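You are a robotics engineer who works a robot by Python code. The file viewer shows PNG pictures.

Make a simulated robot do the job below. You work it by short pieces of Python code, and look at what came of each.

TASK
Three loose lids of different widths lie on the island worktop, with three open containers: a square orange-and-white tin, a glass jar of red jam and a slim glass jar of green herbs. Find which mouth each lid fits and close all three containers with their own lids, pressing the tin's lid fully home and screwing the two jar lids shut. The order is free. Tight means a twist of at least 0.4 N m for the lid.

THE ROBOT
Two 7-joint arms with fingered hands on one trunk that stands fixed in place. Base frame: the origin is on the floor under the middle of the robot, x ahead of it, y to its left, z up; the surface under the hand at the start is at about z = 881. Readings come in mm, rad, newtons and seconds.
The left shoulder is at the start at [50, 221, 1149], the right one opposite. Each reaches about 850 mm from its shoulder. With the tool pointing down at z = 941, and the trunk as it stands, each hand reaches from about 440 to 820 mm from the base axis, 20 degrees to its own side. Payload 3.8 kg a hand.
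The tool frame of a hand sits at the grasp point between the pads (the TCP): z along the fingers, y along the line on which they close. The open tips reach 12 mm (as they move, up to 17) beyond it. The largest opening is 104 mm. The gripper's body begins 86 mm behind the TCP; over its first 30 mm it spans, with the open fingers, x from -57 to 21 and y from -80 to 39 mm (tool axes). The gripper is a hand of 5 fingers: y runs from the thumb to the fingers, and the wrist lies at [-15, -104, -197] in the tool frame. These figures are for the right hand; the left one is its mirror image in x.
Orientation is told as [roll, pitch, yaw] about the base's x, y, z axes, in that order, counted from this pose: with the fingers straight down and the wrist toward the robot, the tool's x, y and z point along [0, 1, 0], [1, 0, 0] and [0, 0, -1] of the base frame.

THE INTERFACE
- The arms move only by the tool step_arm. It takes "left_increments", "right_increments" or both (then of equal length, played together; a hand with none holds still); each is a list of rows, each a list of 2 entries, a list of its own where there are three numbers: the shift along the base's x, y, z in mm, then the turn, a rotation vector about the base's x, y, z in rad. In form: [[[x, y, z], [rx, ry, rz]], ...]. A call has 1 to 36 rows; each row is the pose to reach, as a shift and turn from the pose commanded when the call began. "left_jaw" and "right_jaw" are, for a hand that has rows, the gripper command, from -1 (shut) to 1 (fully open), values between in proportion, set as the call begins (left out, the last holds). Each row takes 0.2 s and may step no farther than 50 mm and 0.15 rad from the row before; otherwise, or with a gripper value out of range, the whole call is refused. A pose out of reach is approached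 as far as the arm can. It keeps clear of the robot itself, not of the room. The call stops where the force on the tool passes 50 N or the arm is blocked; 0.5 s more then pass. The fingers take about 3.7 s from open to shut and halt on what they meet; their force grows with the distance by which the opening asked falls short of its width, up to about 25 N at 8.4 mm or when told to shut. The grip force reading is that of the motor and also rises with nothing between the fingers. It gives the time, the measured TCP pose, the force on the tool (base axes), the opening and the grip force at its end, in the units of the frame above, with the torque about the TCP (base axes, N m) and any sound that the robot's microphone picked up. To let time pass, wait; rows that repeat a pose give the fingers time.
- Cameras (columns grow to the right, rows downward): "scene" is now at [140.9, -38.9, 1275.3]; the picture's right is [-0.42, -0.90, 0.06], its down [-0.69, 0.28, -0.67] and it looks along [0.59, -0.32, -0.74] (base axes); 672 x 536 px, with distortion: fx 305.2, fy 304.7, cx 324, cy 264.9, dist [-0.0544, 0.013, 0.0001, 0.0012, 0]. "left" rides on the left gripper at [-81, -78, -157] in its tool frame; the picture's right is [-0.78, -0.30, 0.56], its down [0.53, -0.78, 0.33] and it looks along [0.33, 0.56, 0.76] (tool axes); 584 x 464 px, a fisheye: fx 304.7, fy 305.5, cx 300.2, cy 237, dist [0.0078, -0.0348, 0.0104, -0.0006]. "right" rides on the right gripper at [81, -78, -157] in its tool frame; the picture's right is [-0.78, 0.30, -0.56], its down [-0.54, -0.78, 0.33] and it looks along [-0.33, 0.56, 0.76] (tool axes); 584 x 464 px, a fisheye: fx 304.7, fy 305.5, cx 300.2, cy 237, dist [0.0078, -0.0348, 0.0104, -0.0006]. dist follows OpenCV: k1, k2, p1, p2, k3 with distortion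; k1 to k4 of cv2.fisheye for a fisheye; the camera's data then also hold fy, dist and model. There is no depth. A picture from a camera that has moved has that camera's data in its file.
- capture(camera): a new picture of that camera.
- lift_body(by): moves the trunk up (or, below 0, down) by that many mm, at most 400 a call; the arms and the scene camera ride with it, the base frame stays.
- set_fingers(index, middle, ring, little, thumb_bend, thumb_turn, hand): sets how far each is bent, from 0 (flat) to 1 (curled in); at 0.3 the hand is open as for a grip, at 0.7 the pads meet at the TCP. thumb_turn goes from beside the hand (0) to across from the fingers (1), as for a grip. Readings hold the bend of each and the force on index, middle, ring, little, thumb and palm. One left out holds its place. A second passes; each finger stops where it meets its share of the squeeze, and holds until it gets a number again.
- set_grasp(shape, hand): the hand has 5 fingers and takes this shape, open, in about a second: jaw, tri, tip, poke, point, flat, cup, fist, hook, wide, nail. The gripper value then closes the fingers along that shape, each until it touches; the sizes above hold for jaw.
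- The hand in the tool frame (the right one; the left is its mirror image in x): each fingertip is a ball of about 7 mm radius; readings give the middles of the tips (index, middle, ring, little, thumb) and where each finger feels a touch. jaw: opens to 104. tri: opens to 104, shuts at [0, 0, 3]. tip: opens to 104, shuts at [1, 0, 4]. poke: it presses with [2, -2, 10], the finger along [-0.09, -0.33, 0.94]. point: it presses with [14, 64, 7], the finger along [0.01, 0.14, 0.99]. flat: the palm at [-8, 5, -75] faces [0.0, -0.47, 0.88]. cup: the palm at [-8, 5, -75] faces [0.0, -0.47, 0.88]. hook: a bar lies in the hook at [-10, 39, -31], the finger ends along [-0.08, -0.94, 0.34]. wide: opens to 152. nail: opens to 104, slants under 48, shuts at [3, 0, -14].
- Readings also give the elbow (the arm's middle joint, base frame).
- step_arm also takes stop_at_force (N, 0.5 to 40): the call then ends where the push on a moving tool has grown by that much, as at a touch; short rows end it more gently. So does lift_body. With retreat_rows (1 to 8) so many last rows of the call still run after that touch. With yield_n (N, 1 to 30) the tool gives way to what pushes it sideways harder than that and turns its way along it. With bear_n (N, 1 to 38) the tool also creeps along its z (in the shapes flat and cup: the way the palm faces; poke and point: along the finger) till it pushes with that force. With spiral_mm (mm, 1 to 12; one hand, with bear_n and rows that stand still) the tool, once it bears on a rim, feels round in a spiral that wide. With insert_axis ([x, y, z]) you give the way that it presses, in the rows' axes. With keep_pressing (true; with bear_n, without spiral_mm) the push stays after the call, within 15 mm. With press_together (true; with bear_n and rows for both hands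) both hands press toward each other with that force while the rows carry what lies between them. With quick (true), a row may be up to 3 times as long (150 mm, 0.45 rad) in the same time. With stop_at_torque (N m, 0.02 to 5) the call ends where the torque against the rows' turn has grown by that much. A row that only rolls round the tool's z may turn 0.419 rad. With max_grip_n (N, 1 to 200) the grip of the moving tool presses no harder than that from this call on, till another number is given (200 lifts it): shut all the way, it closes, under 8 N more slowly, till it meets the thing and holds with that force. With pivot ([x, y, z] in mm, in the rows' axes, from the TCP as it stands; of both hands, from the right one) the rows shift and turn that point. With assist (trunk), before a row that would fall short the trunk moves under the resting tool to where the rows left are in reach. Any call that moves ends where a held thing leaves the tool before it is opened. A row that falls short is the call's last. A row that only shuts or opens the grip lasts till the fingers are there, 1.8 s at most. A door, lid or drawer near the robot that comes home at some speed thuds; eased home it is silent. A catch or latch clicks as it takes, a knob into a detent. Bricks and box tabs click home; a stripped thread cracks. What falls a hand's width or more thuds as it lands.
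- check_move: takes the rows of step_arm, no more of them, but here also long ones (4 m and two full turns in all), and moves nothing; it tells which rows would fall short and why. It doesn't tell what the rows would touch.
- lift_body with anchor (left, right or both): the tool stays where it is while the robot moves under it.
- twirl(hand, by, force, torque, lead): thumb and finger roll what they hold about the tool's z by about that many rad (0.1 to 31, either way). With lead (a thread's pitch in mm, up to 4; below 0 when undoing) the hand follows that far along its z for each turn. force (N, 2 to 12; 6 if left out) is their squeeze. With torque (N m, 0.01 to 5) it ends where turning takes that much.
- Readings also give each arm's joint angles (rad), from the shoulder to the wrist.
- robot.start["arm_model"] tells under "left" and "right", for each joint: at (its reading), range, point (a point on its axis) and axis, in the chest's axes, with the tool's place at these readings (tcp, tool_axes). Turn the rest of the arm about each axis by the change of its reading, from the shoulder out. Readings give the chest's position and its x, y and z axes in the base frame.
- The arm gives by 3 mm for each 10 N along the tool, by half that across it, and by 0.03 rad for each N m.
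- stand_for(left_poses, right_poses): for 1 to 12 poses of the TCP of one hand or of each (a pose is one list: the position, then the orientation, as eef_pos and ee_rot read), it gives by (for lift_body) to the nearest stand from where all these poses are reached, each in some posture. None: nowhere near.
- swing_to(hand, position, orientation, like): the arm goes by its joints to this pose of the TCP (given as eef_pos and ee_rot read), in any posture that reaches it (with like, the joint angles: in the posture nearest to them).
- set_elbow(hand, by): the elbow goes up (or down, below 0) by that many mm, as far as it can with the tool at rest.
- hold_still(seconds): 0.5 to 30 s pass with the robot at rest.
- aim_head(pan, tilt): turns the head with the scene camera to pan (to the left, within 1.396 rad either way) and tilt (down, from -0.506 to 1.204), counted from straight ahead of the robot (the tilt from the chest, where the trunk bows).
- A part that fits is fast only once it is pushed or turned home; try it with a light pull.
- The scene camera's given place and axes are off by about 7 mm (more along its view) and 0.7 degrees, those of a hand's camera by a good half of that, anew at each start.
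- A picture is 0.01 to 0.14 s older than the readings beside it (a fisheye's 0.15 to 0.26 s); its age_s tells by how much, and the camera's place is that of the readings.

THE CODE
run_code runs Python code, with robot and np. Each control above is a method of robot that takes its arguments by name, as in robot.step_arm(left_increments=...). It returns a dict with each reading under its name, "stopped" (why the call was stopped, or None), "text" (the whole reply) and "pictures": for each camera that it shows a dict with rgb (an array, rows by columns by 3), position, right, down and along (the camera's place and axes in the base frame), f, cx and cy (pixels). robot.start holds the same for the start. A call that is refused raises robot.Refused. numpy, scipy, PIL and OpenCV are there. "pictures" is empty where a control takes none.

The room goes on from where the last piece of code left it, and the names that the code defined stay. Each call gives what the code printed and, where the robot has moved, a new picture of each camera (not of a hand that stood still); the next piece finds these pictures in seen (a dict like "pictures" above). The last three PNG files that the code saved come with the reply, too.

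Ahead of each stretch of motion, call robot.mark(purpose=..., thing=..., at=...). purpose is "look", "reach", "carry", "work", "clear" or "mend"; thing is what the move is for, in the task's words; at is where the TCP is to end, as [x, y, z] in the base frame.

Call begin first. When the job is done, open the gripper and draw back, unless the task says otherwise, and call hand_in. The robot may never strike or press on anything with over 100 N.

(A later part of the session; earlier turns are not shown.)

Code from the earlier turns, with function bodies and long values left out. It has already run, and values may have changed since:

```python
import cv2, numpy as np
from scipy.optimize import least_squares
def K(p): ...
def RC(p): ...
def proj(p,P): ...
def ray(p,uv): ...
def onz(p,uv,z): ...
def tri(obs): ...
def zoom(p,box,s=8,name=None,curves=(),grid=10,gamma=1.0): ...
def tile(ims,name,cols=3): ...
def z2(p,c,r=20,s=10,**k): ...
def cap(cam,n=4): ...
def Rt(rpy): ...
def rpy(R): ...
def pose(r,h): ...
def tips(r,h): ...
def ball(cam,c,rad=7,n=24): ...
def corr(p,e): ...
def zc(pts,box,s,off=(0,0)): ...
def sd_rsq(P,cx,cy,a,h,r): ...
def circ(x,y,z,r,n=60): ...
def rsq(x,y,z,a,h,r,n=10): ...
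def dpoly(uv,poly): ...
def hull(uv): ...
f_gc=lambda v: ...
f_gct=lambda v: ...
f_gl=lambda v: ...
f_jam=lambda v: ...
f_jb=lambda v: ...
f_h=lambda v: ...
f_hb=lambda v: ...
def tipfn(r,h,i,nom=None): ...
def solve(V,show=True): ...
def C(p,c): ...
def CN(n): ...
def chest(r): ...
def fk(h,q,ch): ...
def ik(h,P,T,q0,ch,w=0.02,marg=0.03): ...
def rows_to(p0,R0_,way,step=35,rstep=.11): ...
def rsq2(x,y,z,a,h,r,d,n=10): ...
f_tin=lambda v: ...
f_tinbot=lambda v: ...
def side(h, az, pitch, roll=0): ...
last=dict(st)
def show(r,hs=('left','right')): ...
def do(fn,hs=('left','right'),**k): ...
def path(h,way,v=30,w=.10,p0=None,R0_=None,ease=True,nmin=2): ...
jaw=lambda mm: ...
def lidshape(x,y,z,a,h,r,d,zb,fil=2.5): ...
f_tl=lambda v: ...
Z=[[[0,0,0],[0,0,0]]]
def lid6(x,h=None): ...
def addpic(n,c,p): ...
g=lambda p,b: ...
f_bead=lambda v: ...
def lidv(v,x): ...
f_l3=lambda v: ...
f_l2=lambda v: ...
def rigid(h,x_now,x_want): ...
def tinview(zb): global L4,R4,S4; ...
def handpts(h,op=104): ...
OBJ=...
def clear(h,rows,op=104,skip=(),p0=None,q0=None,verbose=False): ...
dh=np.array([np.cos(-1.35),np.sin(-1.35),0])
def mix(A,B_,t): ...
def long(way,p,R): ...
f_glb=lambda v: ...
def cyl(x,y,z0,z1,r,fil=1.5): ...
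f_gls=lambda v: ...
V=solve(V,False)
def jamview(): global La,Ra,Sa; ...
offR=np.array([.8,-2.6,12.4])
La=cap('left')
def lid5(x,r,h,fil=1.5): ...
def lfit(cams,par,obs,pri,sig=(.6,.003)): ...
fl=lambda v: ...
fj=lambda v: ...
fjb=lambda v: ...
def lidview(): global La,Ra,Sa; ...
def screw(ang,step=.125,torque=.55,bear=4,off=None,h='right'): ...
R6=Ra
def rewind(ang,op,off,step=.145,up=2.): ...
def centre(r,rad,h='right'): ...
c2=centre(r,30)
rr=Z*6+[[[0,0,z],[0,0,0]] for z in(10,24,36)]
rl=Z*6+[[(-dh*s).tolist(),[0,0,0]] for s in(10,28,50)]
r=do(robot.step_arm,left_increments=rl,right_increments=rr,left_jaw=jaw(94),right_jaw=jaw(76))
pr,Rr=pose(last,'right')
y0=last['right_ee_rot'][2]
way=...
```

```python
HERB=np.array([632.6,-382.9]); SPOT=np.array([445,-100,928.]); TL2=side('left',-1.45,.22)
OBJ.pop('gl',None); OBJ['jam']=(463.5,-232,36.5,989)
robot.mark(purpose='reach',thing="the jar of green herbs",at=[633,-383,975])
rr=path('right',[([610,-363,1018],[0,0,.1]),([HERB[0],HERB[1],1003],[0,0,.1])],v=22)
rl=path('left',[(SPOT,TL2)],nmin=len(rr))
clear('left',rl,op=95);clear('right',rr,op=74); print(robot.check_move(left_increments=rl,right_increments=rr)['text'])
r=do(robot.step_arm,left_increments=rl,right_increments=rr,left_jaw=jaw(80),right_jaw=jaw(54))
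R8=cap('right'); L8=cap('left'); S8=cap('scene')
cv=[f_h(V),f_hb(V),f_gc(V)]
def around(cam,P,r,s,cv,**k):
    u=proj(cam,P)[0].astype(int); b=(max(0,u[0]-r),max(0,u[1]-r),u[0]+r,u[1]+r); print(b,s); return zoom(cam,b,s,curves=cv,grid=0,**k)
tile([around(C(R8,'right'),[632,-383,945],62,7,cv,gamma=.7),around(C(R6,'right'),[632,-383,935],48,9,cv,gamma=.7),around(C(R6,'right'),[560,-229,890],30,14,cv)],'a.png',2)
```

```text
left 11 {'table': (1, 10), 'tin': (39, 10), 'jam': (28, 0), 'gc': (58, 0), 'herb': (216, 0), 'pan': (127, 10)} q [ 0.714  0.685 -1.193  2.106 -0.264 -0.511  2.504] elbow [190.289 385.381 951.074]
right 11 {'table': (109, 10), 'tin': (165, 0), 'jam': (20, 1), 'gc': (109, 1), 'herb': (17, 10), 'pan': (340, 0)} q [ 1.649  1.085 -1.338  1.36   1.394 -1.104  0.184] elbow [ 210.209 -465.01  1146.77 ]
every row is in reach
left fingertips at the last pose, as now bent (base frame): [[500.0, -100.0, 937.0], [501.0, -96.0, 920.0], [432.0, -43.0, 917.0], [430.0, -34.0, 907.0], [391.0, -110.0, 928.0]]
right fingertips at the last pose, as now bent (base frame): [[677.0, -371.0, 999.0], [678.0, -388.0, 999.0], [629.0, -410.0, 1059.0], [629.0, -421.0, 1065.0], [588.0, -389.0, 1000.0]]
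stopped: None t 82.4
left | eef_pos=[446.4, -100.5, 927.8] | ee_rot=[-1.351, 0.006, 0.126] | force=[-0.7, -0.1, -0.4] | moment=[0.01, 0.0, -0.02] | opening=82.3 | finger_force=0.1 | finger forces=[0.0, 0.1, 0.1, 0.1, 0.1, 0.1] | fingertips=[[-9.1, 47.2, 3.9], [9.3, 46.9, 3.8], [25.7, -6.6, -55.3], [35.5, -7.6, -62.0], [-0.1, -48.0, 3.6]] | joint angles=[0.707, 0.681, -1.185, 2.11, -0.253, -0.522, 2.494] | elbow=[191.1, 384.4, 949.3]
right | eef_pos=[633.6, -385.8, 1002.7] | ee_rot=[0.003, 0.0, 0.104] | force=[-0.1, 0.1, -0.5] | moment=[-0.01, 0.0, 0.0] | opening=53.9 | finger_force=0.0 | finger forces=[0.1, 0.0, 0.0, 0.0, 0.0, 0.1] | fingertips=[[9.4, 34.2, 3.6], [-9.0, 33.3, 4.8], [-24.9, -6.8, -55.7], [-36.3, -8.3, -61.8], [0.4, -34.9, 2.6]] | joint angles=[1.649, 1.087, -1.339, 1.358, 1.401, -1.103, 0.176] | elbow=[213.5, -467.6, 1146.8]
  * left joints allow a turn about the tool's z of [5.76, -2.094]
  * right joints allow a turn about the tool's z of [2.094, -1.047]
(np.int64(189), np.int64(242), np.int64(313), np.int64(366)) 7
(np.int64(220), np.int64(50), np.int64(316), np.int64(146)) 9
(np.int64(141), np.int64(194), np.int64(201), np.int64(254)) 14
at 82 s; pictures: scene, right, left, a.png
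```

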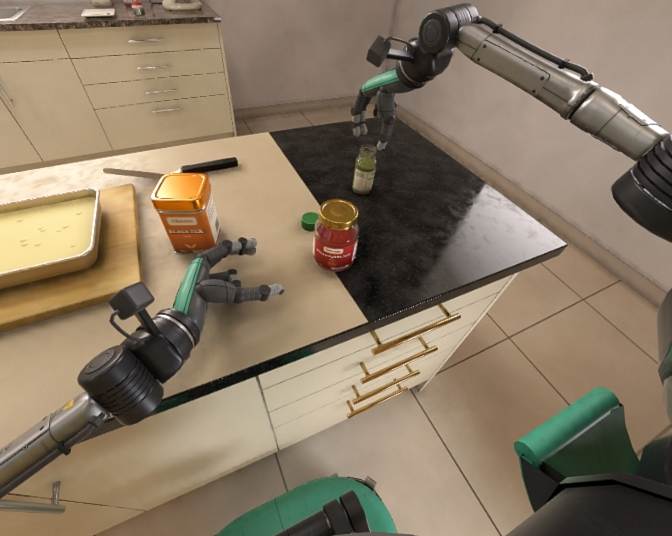

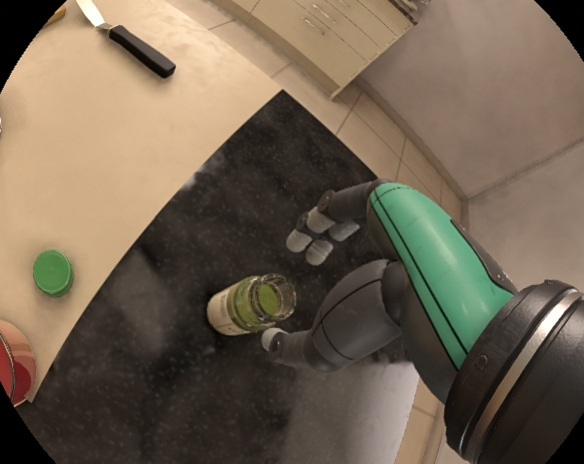

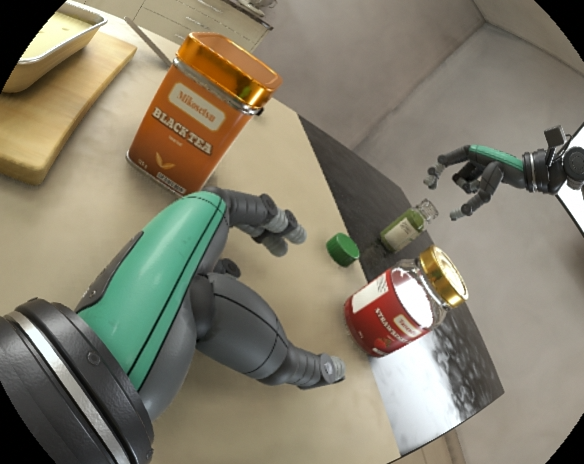

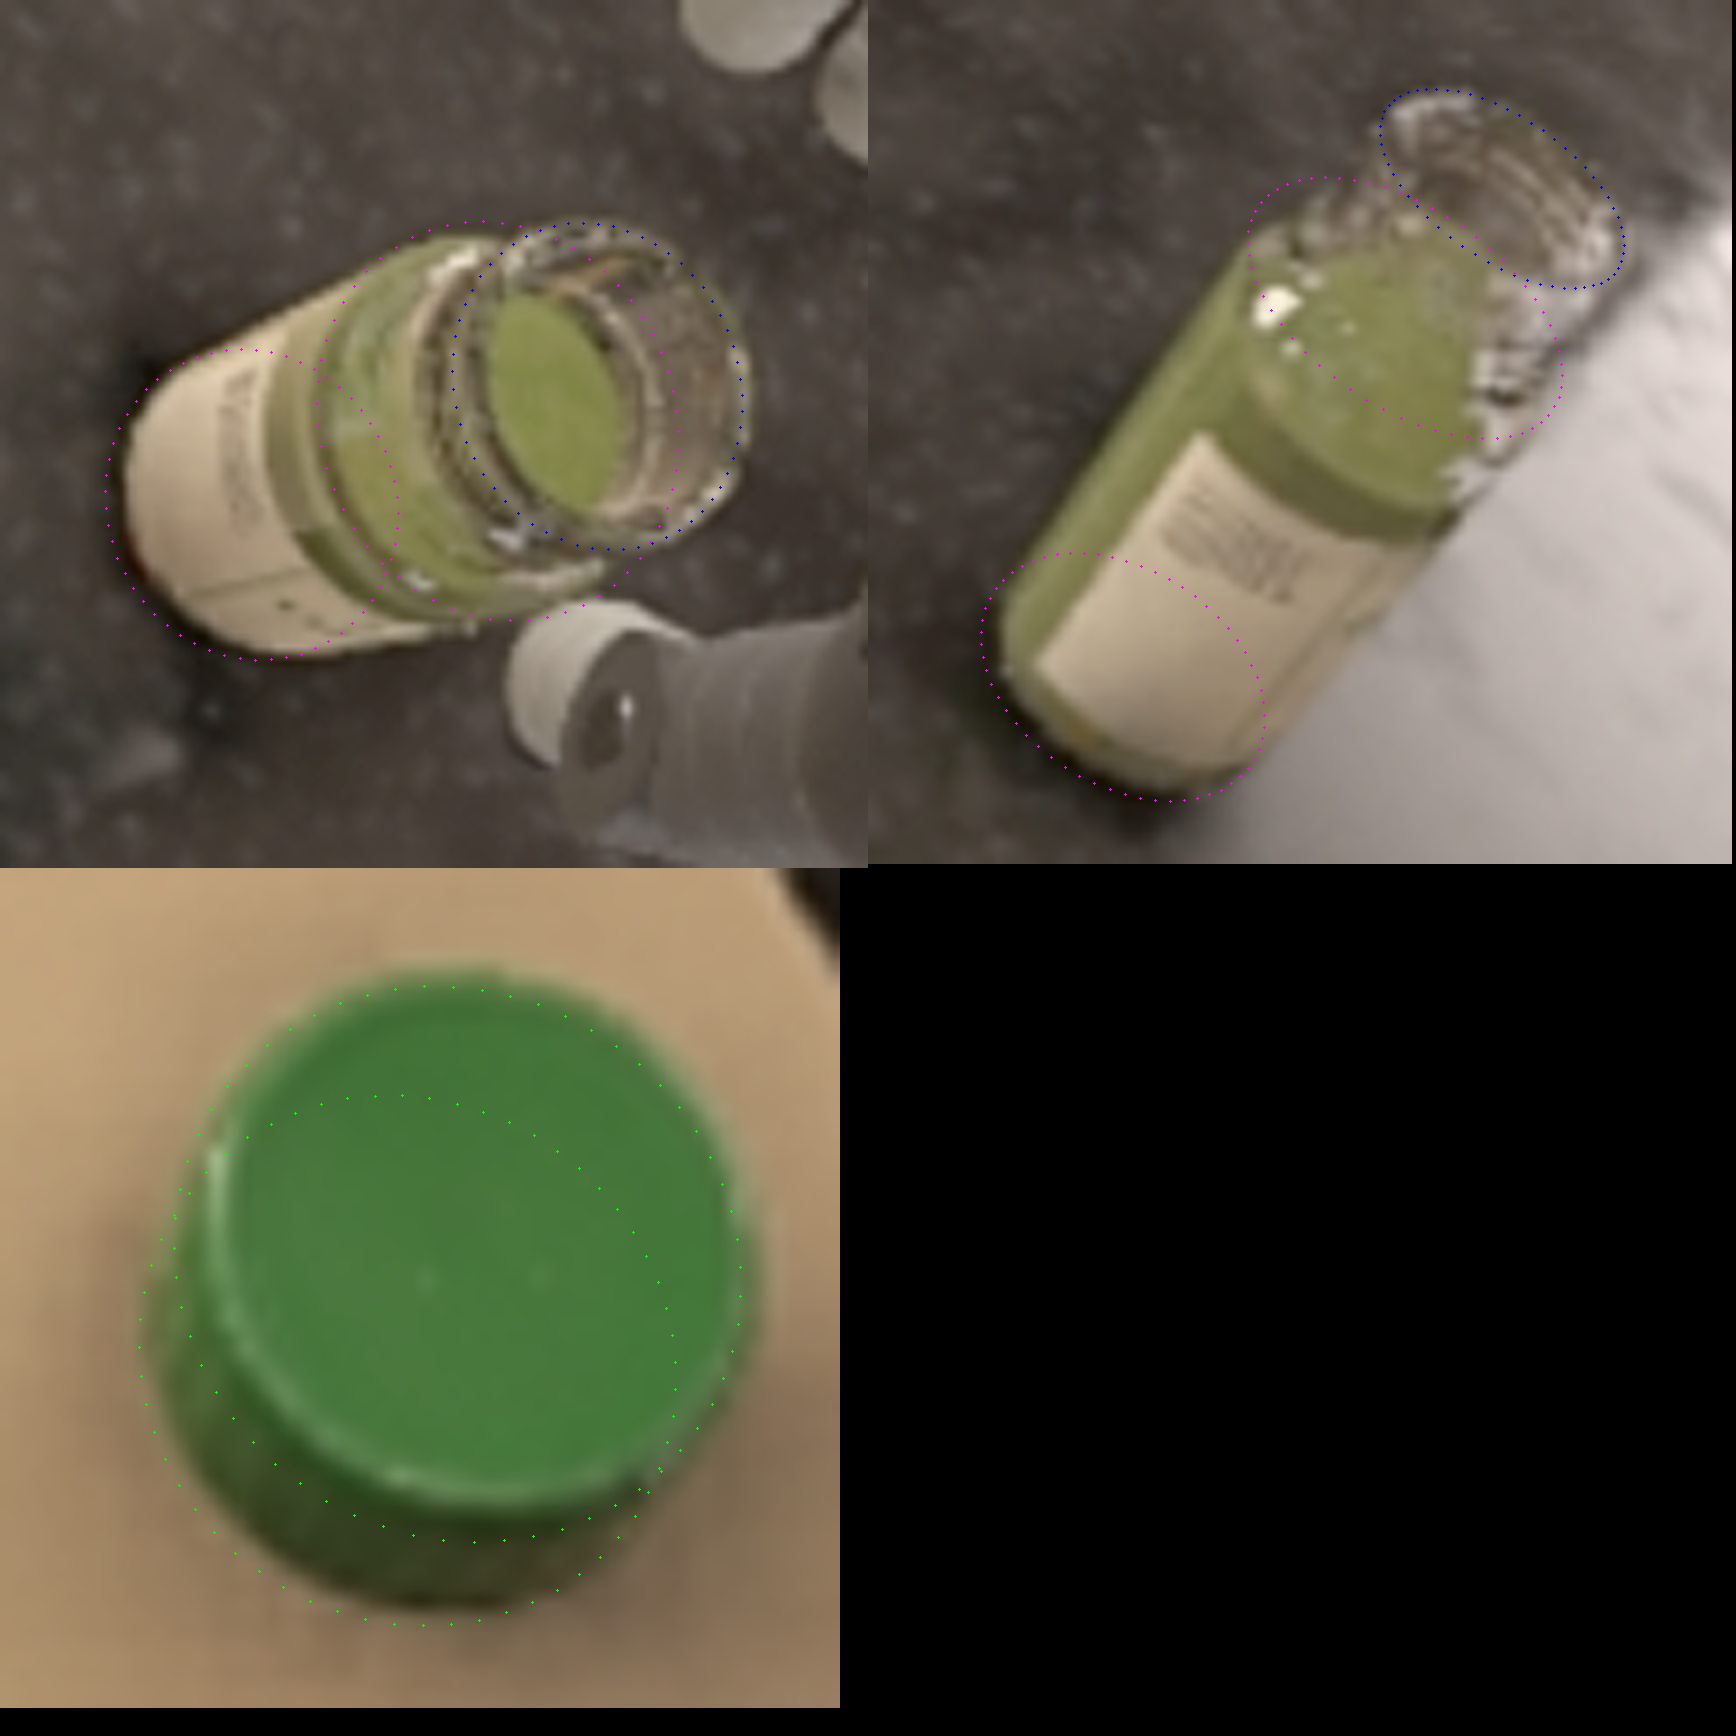

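```python
HERB=np.array([632.9,-383.6])
r=do(robot.step_arm,('right',),right_increments=path('right',[([HERB[0],HERB[1],976],[0,0,.1])],v=7),right_jaw=jaw(48),stop_at_force=4)
if not r['stopped'] and np.linalg.norm(np.array(r['right_eef_pos'][:2])-HERB)<1.8:
    r=do(robot.step_arm,('right',),right_increments=Z*2,right_jaw=-1,max_grip_n=12)
```

```text
stopped: None t 84.0
right | eef_pos=[631.6, -382.4, 976.2] | ee_rot=[0.001, 0.0, 0.104] | force=[0.2, 0.0, -0.6] | moment=[0.02, 0.02, -0.02] | opening=48.2 | finger_force=0.1 | finger forces=[0.0, 0.1, 0.0, 0.0, 0.0, 0.0] | fingertips=[[9.2, 30.6, 4.2], [-8.3, 30.4, 4.1], [-24.9, -6.8, -55.7], [-36.3, -8.3, -61.8], [0.3, -31.9, 3.1]] | joint angles=[1.597, 1.1, -1.347, 1.381, 1.381, -1.045, 0.195] | elbow=[210.1, -468.3, 1139.6]
  * right joints allow a turn about the tool's z of [2.094, -1.047]
stopped: None t 85.9
right | eef_pos=[631.8, -382.2, 976.4] | ee_rot=[0.001, -0.001, 0.104] | force=[0.7, 0.5, -0.2] | moment=[-0.02, -0.03, -0.02] | opening=26.6 | finger_force=9.7 | finger forces=[4.2, 4.8, 0.1, 0.0, 8.0, 0.0] | fingertips=[[8.8, 18.1, 4.4], [-7.7, 19.5, 3.8], [-24.3, -8.2, -61.7], [-35.8, -7.6, -67.1], [0.5, -23.9, 3.6]] | joint angles=[1.597, 1.098, -1.347, 1.381, 1.381, -1.045, 0.195] | elbow=[210.1, -468.3, 1139.6]
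  * left_mean force [0.03, -0.12, -0.2]
  * right_mean force [0.2, -0.06, -0.05]
  * right_touch [[6.8, 12.3, 3.9], [-7.4, 14.3, 3.8], None, None, [-0.9, -17.3, 3.4]]
  * right joints allow a turn about the tool's z of [2.094, -1.047]
at 86 s; pictures: scene, right
```

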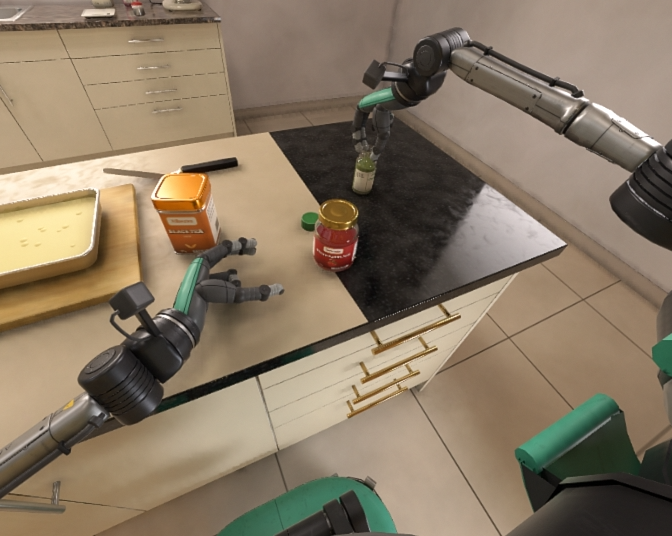

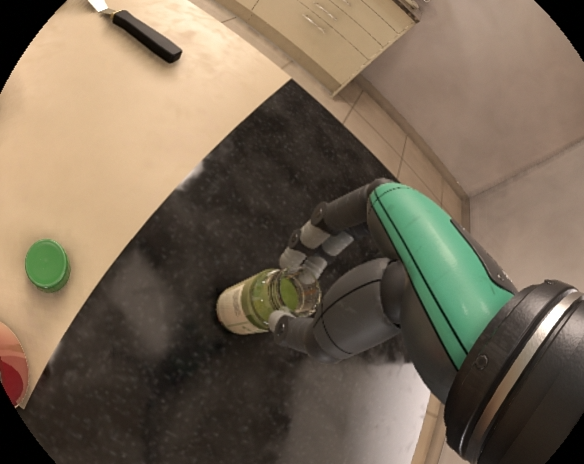

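```python
R9=cap('right'); L9=cap('left'); S9=cap('scene'); r9=dict(last)
tile([around(C(R9,'right'),[632,-383,945],62,7,cv,gamma=.7),around(C(L9,'left'),[632,-383,935],40,10,cv,gamma=.7),around(C(L8,'left'),[632,-383,935],40,10,cv,gamma=.7),around(C(S9,'scene'),[632,-383,935],35,12,cv,gamma=.7)],'a.png',2)
```

```text
(np.int64(208), np.int64(236), np.int64(332), np.int64(360)) 7
(np.int64(371), np.int64(183), np.int64(451), np.int64(263)) 10
(np.int64(371), np.int64(183), np.int64(451), np.int64(263)) 10
(np.int64(329), np.int64(133), np.int64(399), np.int64(203)) 12
at 86 s; pictures: a.png
```

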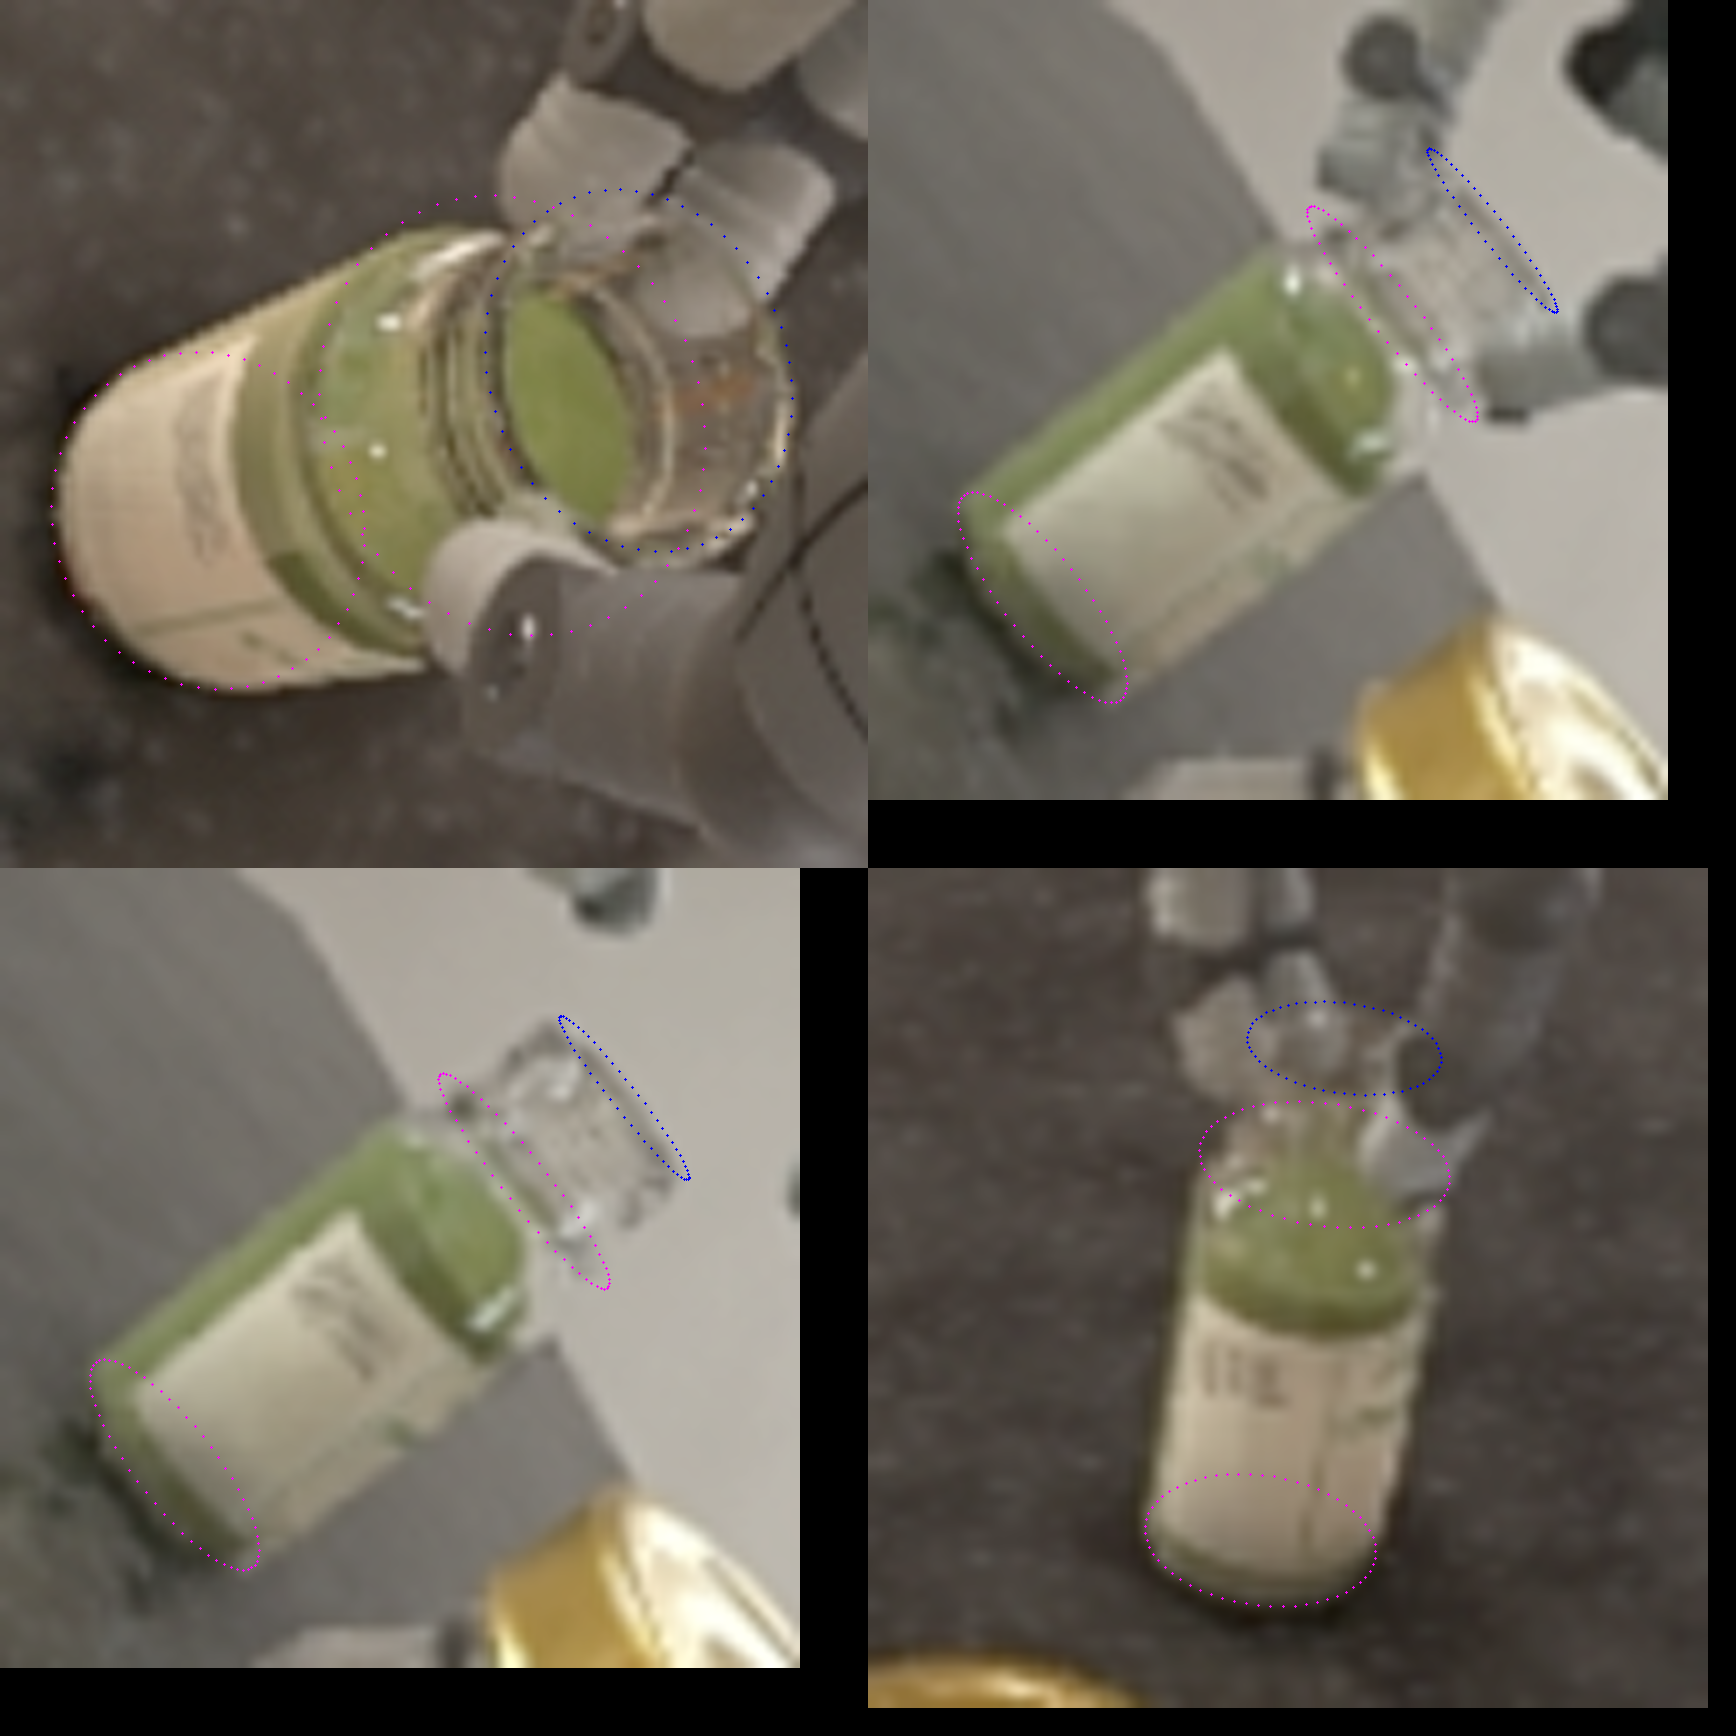

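```python
pl,Rl=pose(last,'left'); pr,Rr=pose(last,'right'); HOME_H=(pr.copy(),last['right_ee_rot'][2])
cj=pl+Rl@[0,-.3,2.5]; offH=np.array([-.4,-1.2,0]); tg=np.r_[cj[:2],976.4]-Rr@offH; print(tg)
robot.mark(purpose='carry',thing="the jar of green herbs",at=np.round(tg).tolist())
rr=path('right',[(pr+[0,0,25],Rr),([570,-235,1068],Rr),(tg+[35,-25,95],Rr),(tg+[0,0,70],Rr),(tg+[0,0,8],Rr)],v=21)
print(len(rr),robot.check_move(right_increments=rr)['text'][:200])
r=do(robot.step_arm,right_increments=rr,max_grip_n=14)
La=cap('left');Sa=cap('scene');Ra=cap('right')
p,R=pose(last,'right'); c=p+R@offH
cv=[circ(c[0],c[1],c[2]+5.5,16.4),np.r_[circ(c[0],c[1],c[2]-92,21.7),circ(c[0],c[1],c[2]-25,21.7)]]
tile([around(C(La,'left'),c-[0,0,25],85,5,cv),around(C(Sa,'scene'),c-[0,0,40],55,8,cv),around(C(Ra,'right'),c-[0,0,30],65,6,cv)],'a.png',2)
```

```text
[ 447.458 -102.536  976.402]
22 every row is in reach
right fingertips at the last pose, as now bent (base frame): [[466.0, -92.0, 980.0], [468.0, -109.0, 980.0], [443.0, -128.0, 1045.0], [444.0, -139.0, 1051.0], [426.0, -105.0, 981
stopped: None t 90.8
left | eef_pos=[446.4, -100.5, 927.7] | ee_rot=[-1.348, 0.003, 0.13] | force=[-0.2, 0.6, -0.1] | moment=[0.01, 0.01, -0.03] | opening=82.3 | finger_force=0.1 | finger forces=[0.1, 0.0, 0.0, 0.0, 0.0, 0.1] | fingertips=[[-9.1, 47.2, 3.9], [9.3, 46.9, 3.8], [25.7, -6.6, -55.3], [35.5, -7.6, -62.0], [-0.1, -48.0, 3.6]] | joint angles=[0.705, 0.679, -1.185, 2.107, -0.255, -0.52, 2.494] | elbow=[190.1, 384.0, 953.9]
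right | eef_pos=[449.2, -102.0, 983.1] | ee_rot=[-0.004, 0.001, 0.102] | force=[0.9, -0.3, -1.6] | moment=[-0.03, 0.02, 0.0] | opening=25.3 | finger_force=14.3 | finger forces=[7.0, 6.8, 0.1, 0.0, 13.0, 0.0] | fingertips=[[7.8, 17.2, 3.6], [-8.7, 19.0, 4.1], [-25.9, -4.5, -65.2], [-37.4, -5.8, -70.6], [0.5, -23.9, 3.6]] | joint angles=[1.689, 0.937, -1.449, 2.285, 1.021, -1.456, 1.255] | elbow=[245.8, -438.9, 1148.1]
  * right_touch [[7.4, 12.8, 4.2], [-7.8, 14.1, 3.6], None, None, [-1.4, -18.7, 3.4]]
  * right joints allow a turn about the tool's z of [1.92, -4.014]
(np.int64(253), np.int64(184), np.int64(423), np.int64(354)) 5
(np.int64(206), np.int64(204), np.int64(316), np.int64(314)) 8
(np.int64(204), np.int64(233), np.int64(334), np.int64(363)) 6
at 91 s; pictures: scene, right, a.png
```

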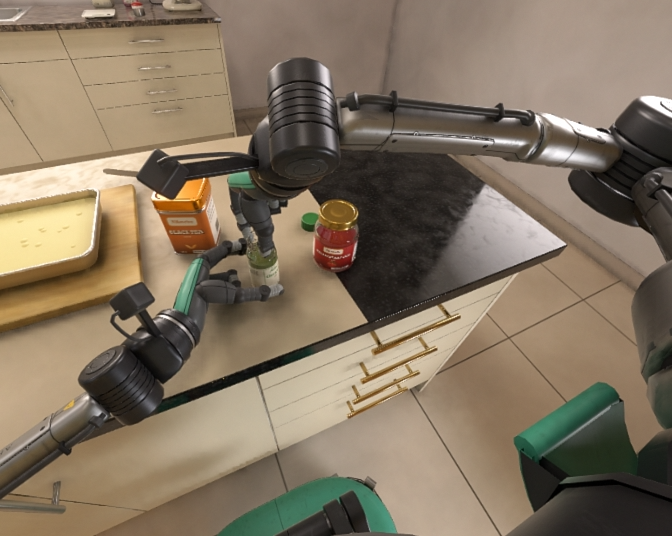

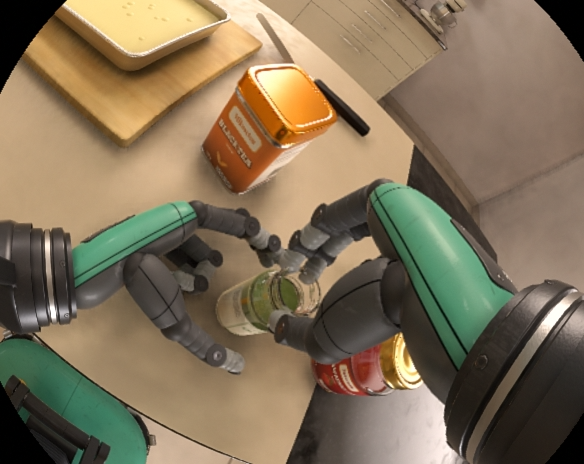

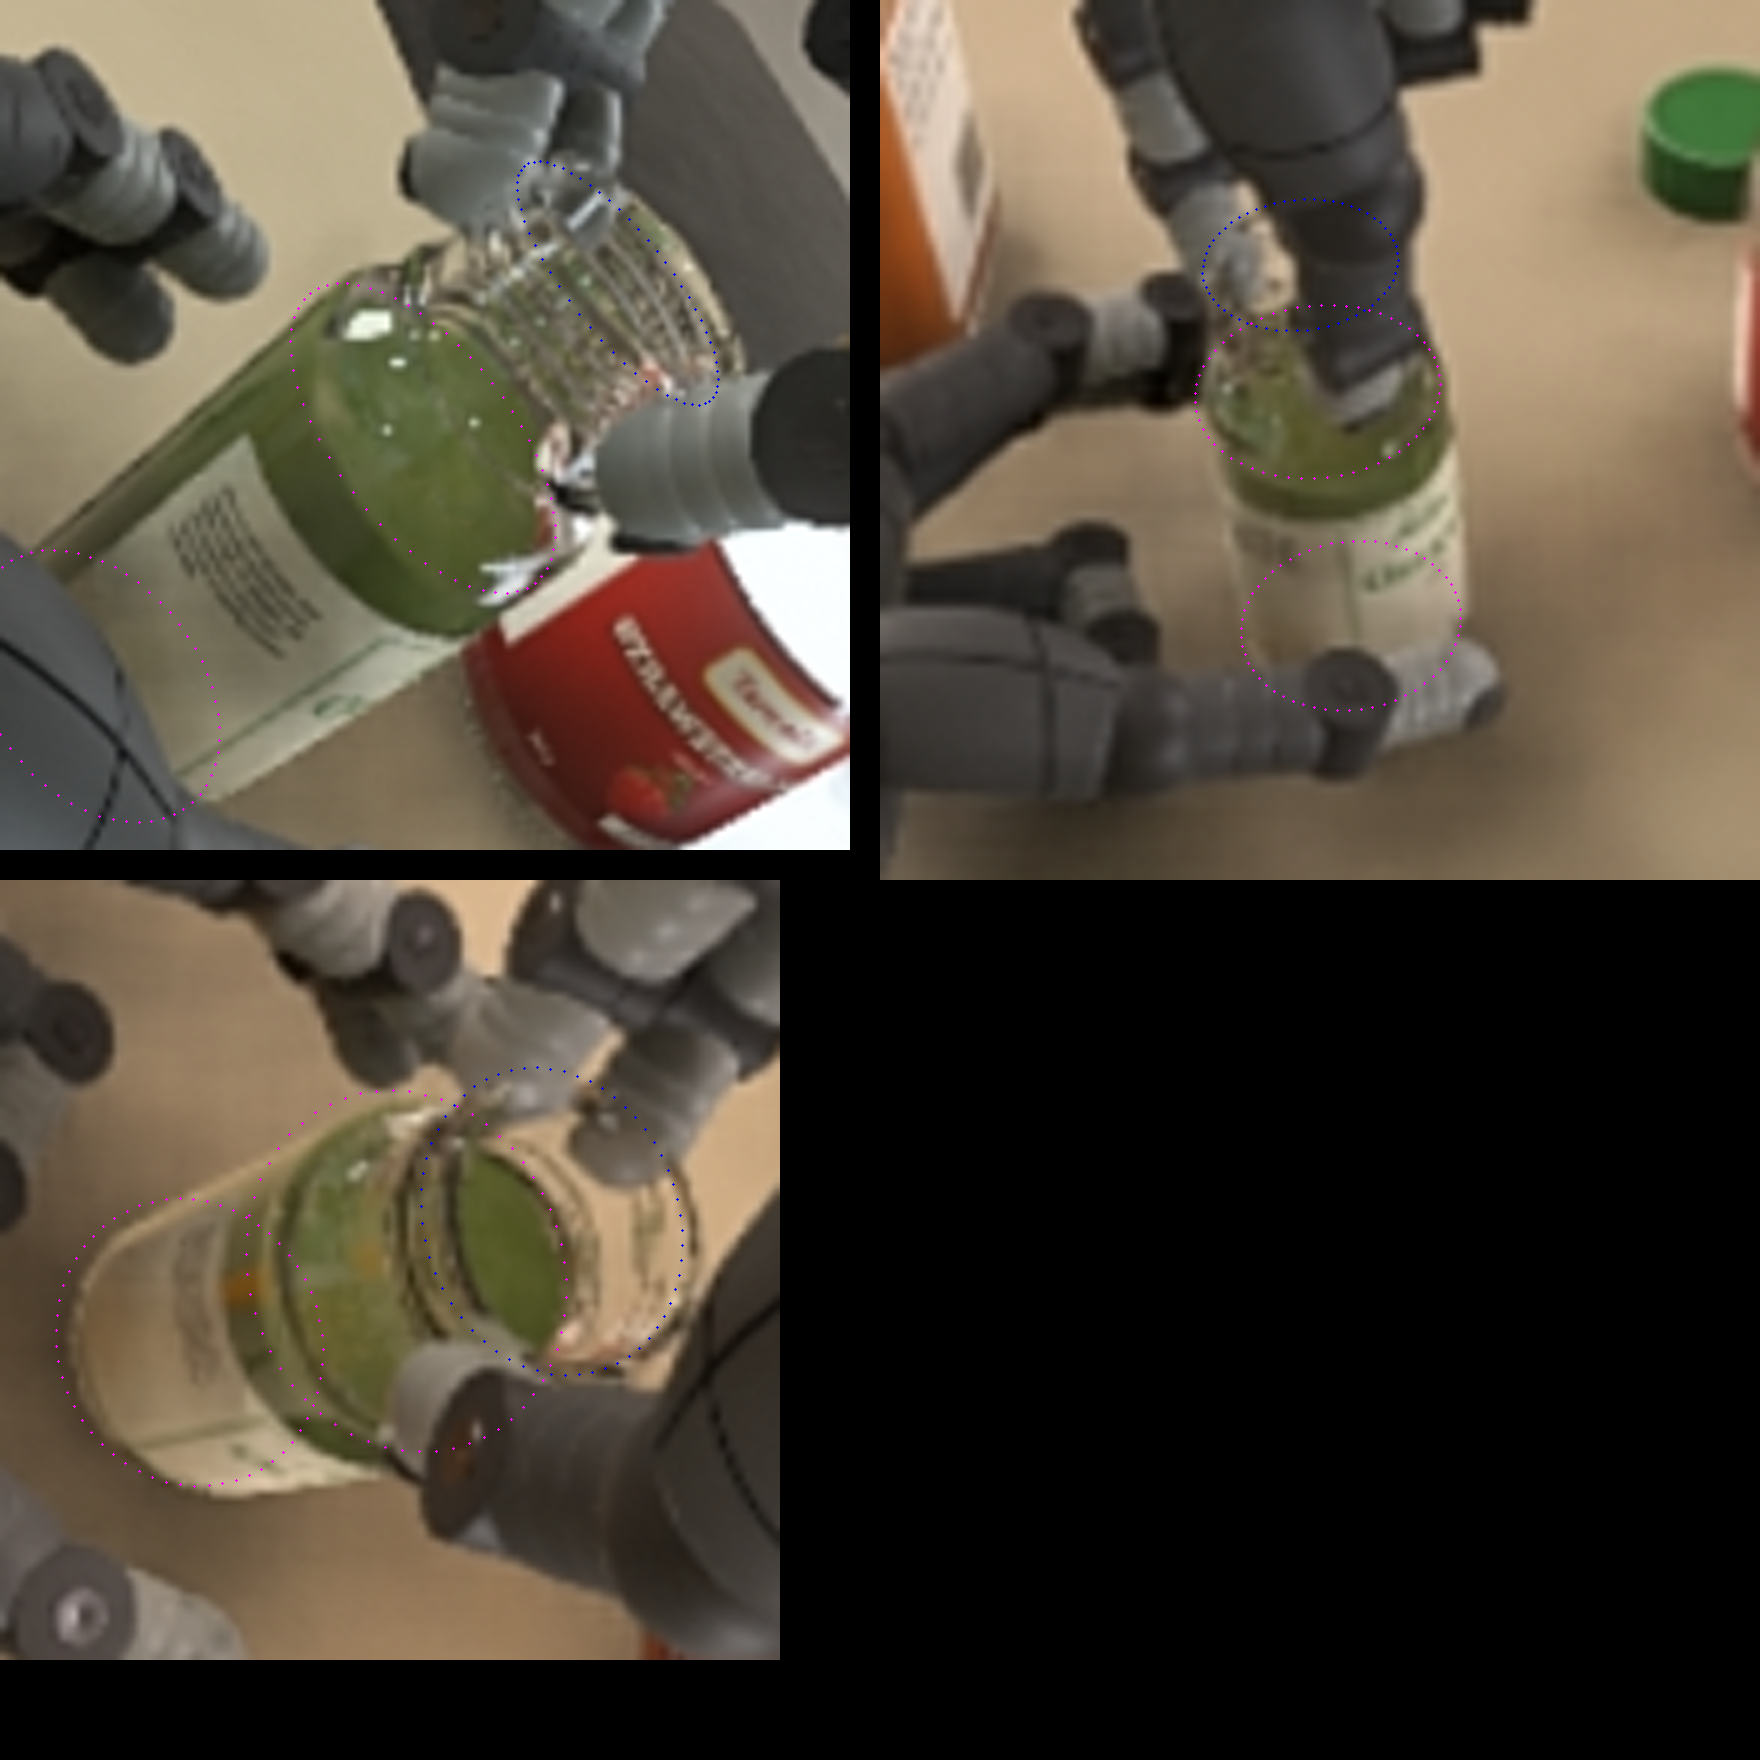

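```python
r=do(robot.step_arm,('right',),right_increments=[[[-.5,.8,-z],[0,0,0]] for z in(2.5,5,7,8.5,10,11.5,13)],stop_at_force=3.5)
robot.mark(purpose='reach',thing="the jar of green herbs (left hand holds it)",at=[446,-100,928])
r=do(robot.step_arm,left_increments=Z*3,left_jaw=-1,max_grip_n=200)
```

```text
stopped: stopped in row 7 (right hand): the force on the tool changed by as much as was asked; the commanded pose now lies on the row's line, as far along as the tool got t 92.7
right | eef_pos=[448.6, -101.8, 976.4] | ee_rot=[-0.004, 0.001, 0.102] | force=[0.0, -0.2, 0.9] | moment=[0.05, 0.04, 0.03] | opening=24.9 | finger_force=14.2 | finger forces=[6.2, 7.3, 0.0, 0.0, 12.8, 0.0] | fingertips=[[7.8, 17.2, 3.6], [-8.5, 18.1, 3.5], [-25.9, -4.5, -65.2], [-37.4, -5.8, -70.6], [0.5, -23.9, 3.6]] | joint angles=[1.672, 0.935, -1.456, 2.288, 0.998, -1.449, 1.264] | elbow=[244.9, -437.9, 1147.6]
  * right_touch [[7.0, 12.8, 4.4], [-7.8, 14.0, 4.3], None, None, [-1.3, -17.6, 3.0]]
  * right joints allow a turn about the tool's z of [2.269, -4.014]
  * stopped in row 7 (right hand) the force on the tool changed by as much as was asked; the commanded pose now lies on the row's line, as far along as the tool got
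stopped: None t 96.0
left | eef_pos=[446.3, -100.4, 927.7] | ee_rot=[-1.351, 0.005, 0.126] | force=[0.7, 0.0, 0.0] | moment=[0.02, 0.03, -0.03] | opening=33.0 | finger_force=25.3 | finger forces=[12.8, 11.3, 0.0, 0.0, 23.4, 0.0] | fingertips=[[-8.9, 25.0, 4.6], [8.1, 25.7, 3.8], [25.3, -6.6, -62.5], [35.9, -6.4, -68.2], [-0.1, -25.7, 2.8]] | joint angles=[0.707, 0.681, -1.185, 2.107, -0.255, -0.518, 2.494] | elbow=[188.5, 383.4, 951.0]
right | eef_pos=[448.5, -101.7, 976.2] | ee_rot=[-0.006, 0.001, 0.103] | force=[-0.8, 0.2, 0.1] | moment=[-0.02, 0.02, 0.05] | opening=25.2 | finger_force=13.7 | finger forces=[6.2, 7.2, 0.0, 0.1, 13.2, 0.0] | fingertips=[[9.5, 17.1, 4.5], [-8.2, 18.5, 4.7], [-25.9, -4.5, -65.2], [-37.4, -5.8, -70.6], [-1.1, -23.0, 3.8]] | joint angles=[1.672, 0.935, -1.457, 2.288, 0.997, -1.449, 1.262] | elbow=[244.9, -437.9, 1147.6]
  * left_mean force [0.3, 0.06, -0.03]
  * left_touch [[-8.2, 20.4, 3.1], [7.5, 22.5, 4.1], None, None, [-0.5, -22.0, 3.6]]
  * right_mean force [-0.31, 0.05, -0.36]
  * right_touch [[7.1, 11.1, 3.8], [-8.0, 14.1, 4.2], None, None, [-1.2, -18.3, 2.7]]
  * left joints allow a turn about the tool's z of [5.76, -2.094]
at 96 s; pictures: scene, right, left
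```

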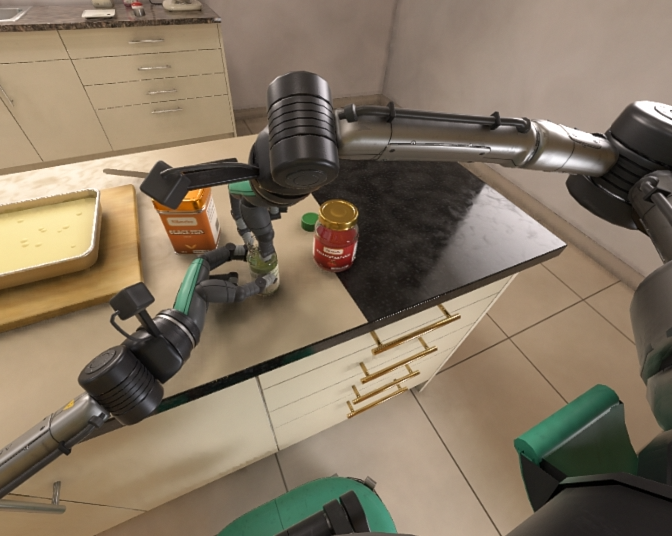

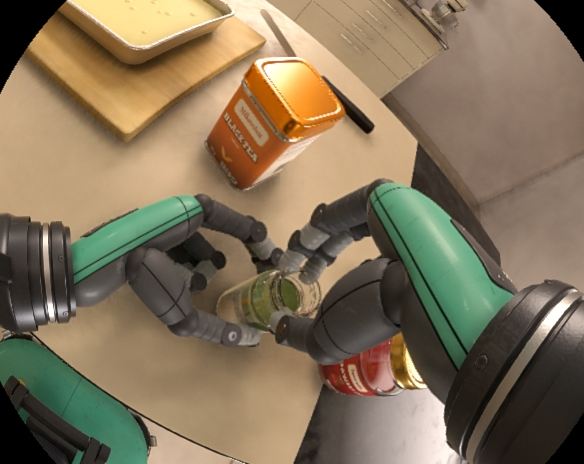

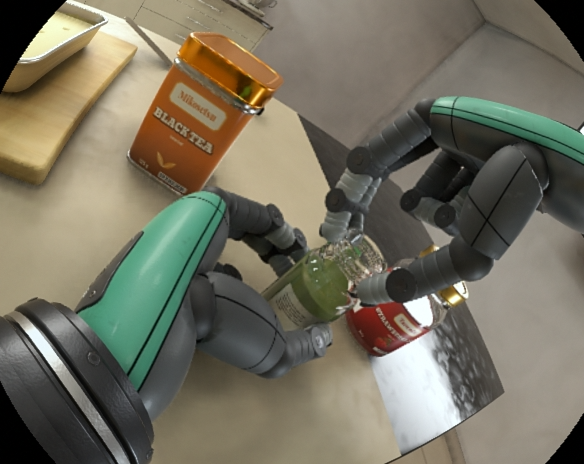

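```python
robot.mark(purpose='clear',thing="the jar of green herbs",at=[448,-102,1005])
r=do(robot.step_arm,(),right_increments=Z+[[[0,0,z],[0,0,0]] for z in(10,22,32)],right_jaw=jaw(58))
OBJ['herb']=(447,-103.3,22,983); GC=np.array([560.3,-229.3])
robot.mark(purpose='reach',thing="the herb jar's green cap",at=[560,-229,895])
rr=path('right',[([500,-150,1025],[0,0,.75]),([GC[0]-3,GC[1]+5,1005],[0,0,1.45]),([GC[0],GC[1],965],[0,0,1.57]),([GC[0],GC[1],922],[0,0,1.57])],v=20,w=.1)
clear('right',rr,op=58); t=robot.check_move(right_increments=rr)['text']; print(t[:200])
if t.startswith('every'):
    r=do(robot.step_arm,right_increments=rr)
L10=cap('left');R10=cap('right');S10=cap('scene',6)
cv=[circ(447,-103.3,982,16.4),np.r_[circ(447,-103.3,884,21.7),circ(447,-103.3,950,21.7)],f_gc(V)]
tile([around(C(L10,'left'),[447,-103,960],65,7,cv),around(C(S10,'scene'),[447,-103,945],45,10,cv),around(C(R10,'right'),[560,-229,890],45,10,cv),around(C(R10,'right'),[447,-103,945],55,8,cv)],'a.png',2)
```

```text
stopped: None t 98.4
  * left_touch [[-8.8, 20.8, 3.1], [9.0, 22.1, 3.9], None, None, [0.5, -21.6, 4.0]]
  * right joints allow a turn about the tool's z of [2.269, -3.84]
right 18 {'table': (28, 17), 'tin': (63, 1), 'jam': (24, 8), 'gc': (18, 17), 'herb': (18, 0), 'pan': (214, 0)} q [ 1.47   0.852 -1.279  1.239  1.995 -1.401 -1.248] elbow [ 257.907 -421.708 1107.381]
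every row is in reach
right fingertips at the last pose, as now bent (base frame): [[551.0, -194.0, 919.0], [569.0, -194.0, 919.0], [585.0, -238.0, 979.0], [596.0, -240.0, 985.0], [560.0, -268.0, 920.
stopped: None t 102.7
left | eef_pos=[446.4, -100.6, 927.8] | ee_rot=[-1.351, 0.005, 0.126] | force=[0.5, 0.4, 1.5] | moment=[0.02, 0.04, 0.0] | opening=32.9 | finger_force=24.8 | finger forces=[12.8, 11.3, 0.1, 0.0, 23.6, 0.0] | fingertips=[[-8.9, 25.0, 4.6], [8.7, 26.2, 2.4], [25.2, -3.6, -66.7], [37.0, -6.5, -70.9], [-0.1, -25.7, 2.8]] | joint angles=[0.703, 0.679, -1.185, 2.105, -0.258, -0.517, 2.494] | elbow=[190.8, 382.0, 952.5]
right | eef_pos=[560.0, -230.8, 922.2] | ee_rot=[0.002, -0.007, 1.571] | force=[-0.5, -0.8, 0.2] | moment=[-0.01, 0.0, 0.01] | opening=58.1 | finger_force=0.2 | finger forces=[0.0, 0.0, 0.0, 0.0, 0.0, 0.0] | fingertips=[[9.4, 36.6, 3.8], [-9.3, 35.5, 3.9], [-24.6, -7.3, -56.2], [-36.0, -8.5, -61.9], [0.4, -38.5, 2.7]] | joint angles=[1.443, 0.85, -1.243, 1.237, 1.983, -1.412, -1.248] | elbow=[258.9, -419.2, 1105.6]
  * left_touch [[-7.8, 21.1, 2.2], [8.7, 22.1, 3.9], None, None, [0.2, -20.9, 3.7]]
  * right joints allow a turn about the tool's z of [4.189, -1.571]
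(np.int64(276), np.int64(204), np.int64(406), np.int64(334)) 7
(np.int64(216), np.int64(214), np.int64(306), np.int64(304)) 10
(np.int64(224), np.int64(253), np.int64(314), np.int64(343)) 10
(np.int64(189), np.int64(13), np.int64(299), np.int64(123)) 8
at 103 s; pictures: scene, right, a.png
```

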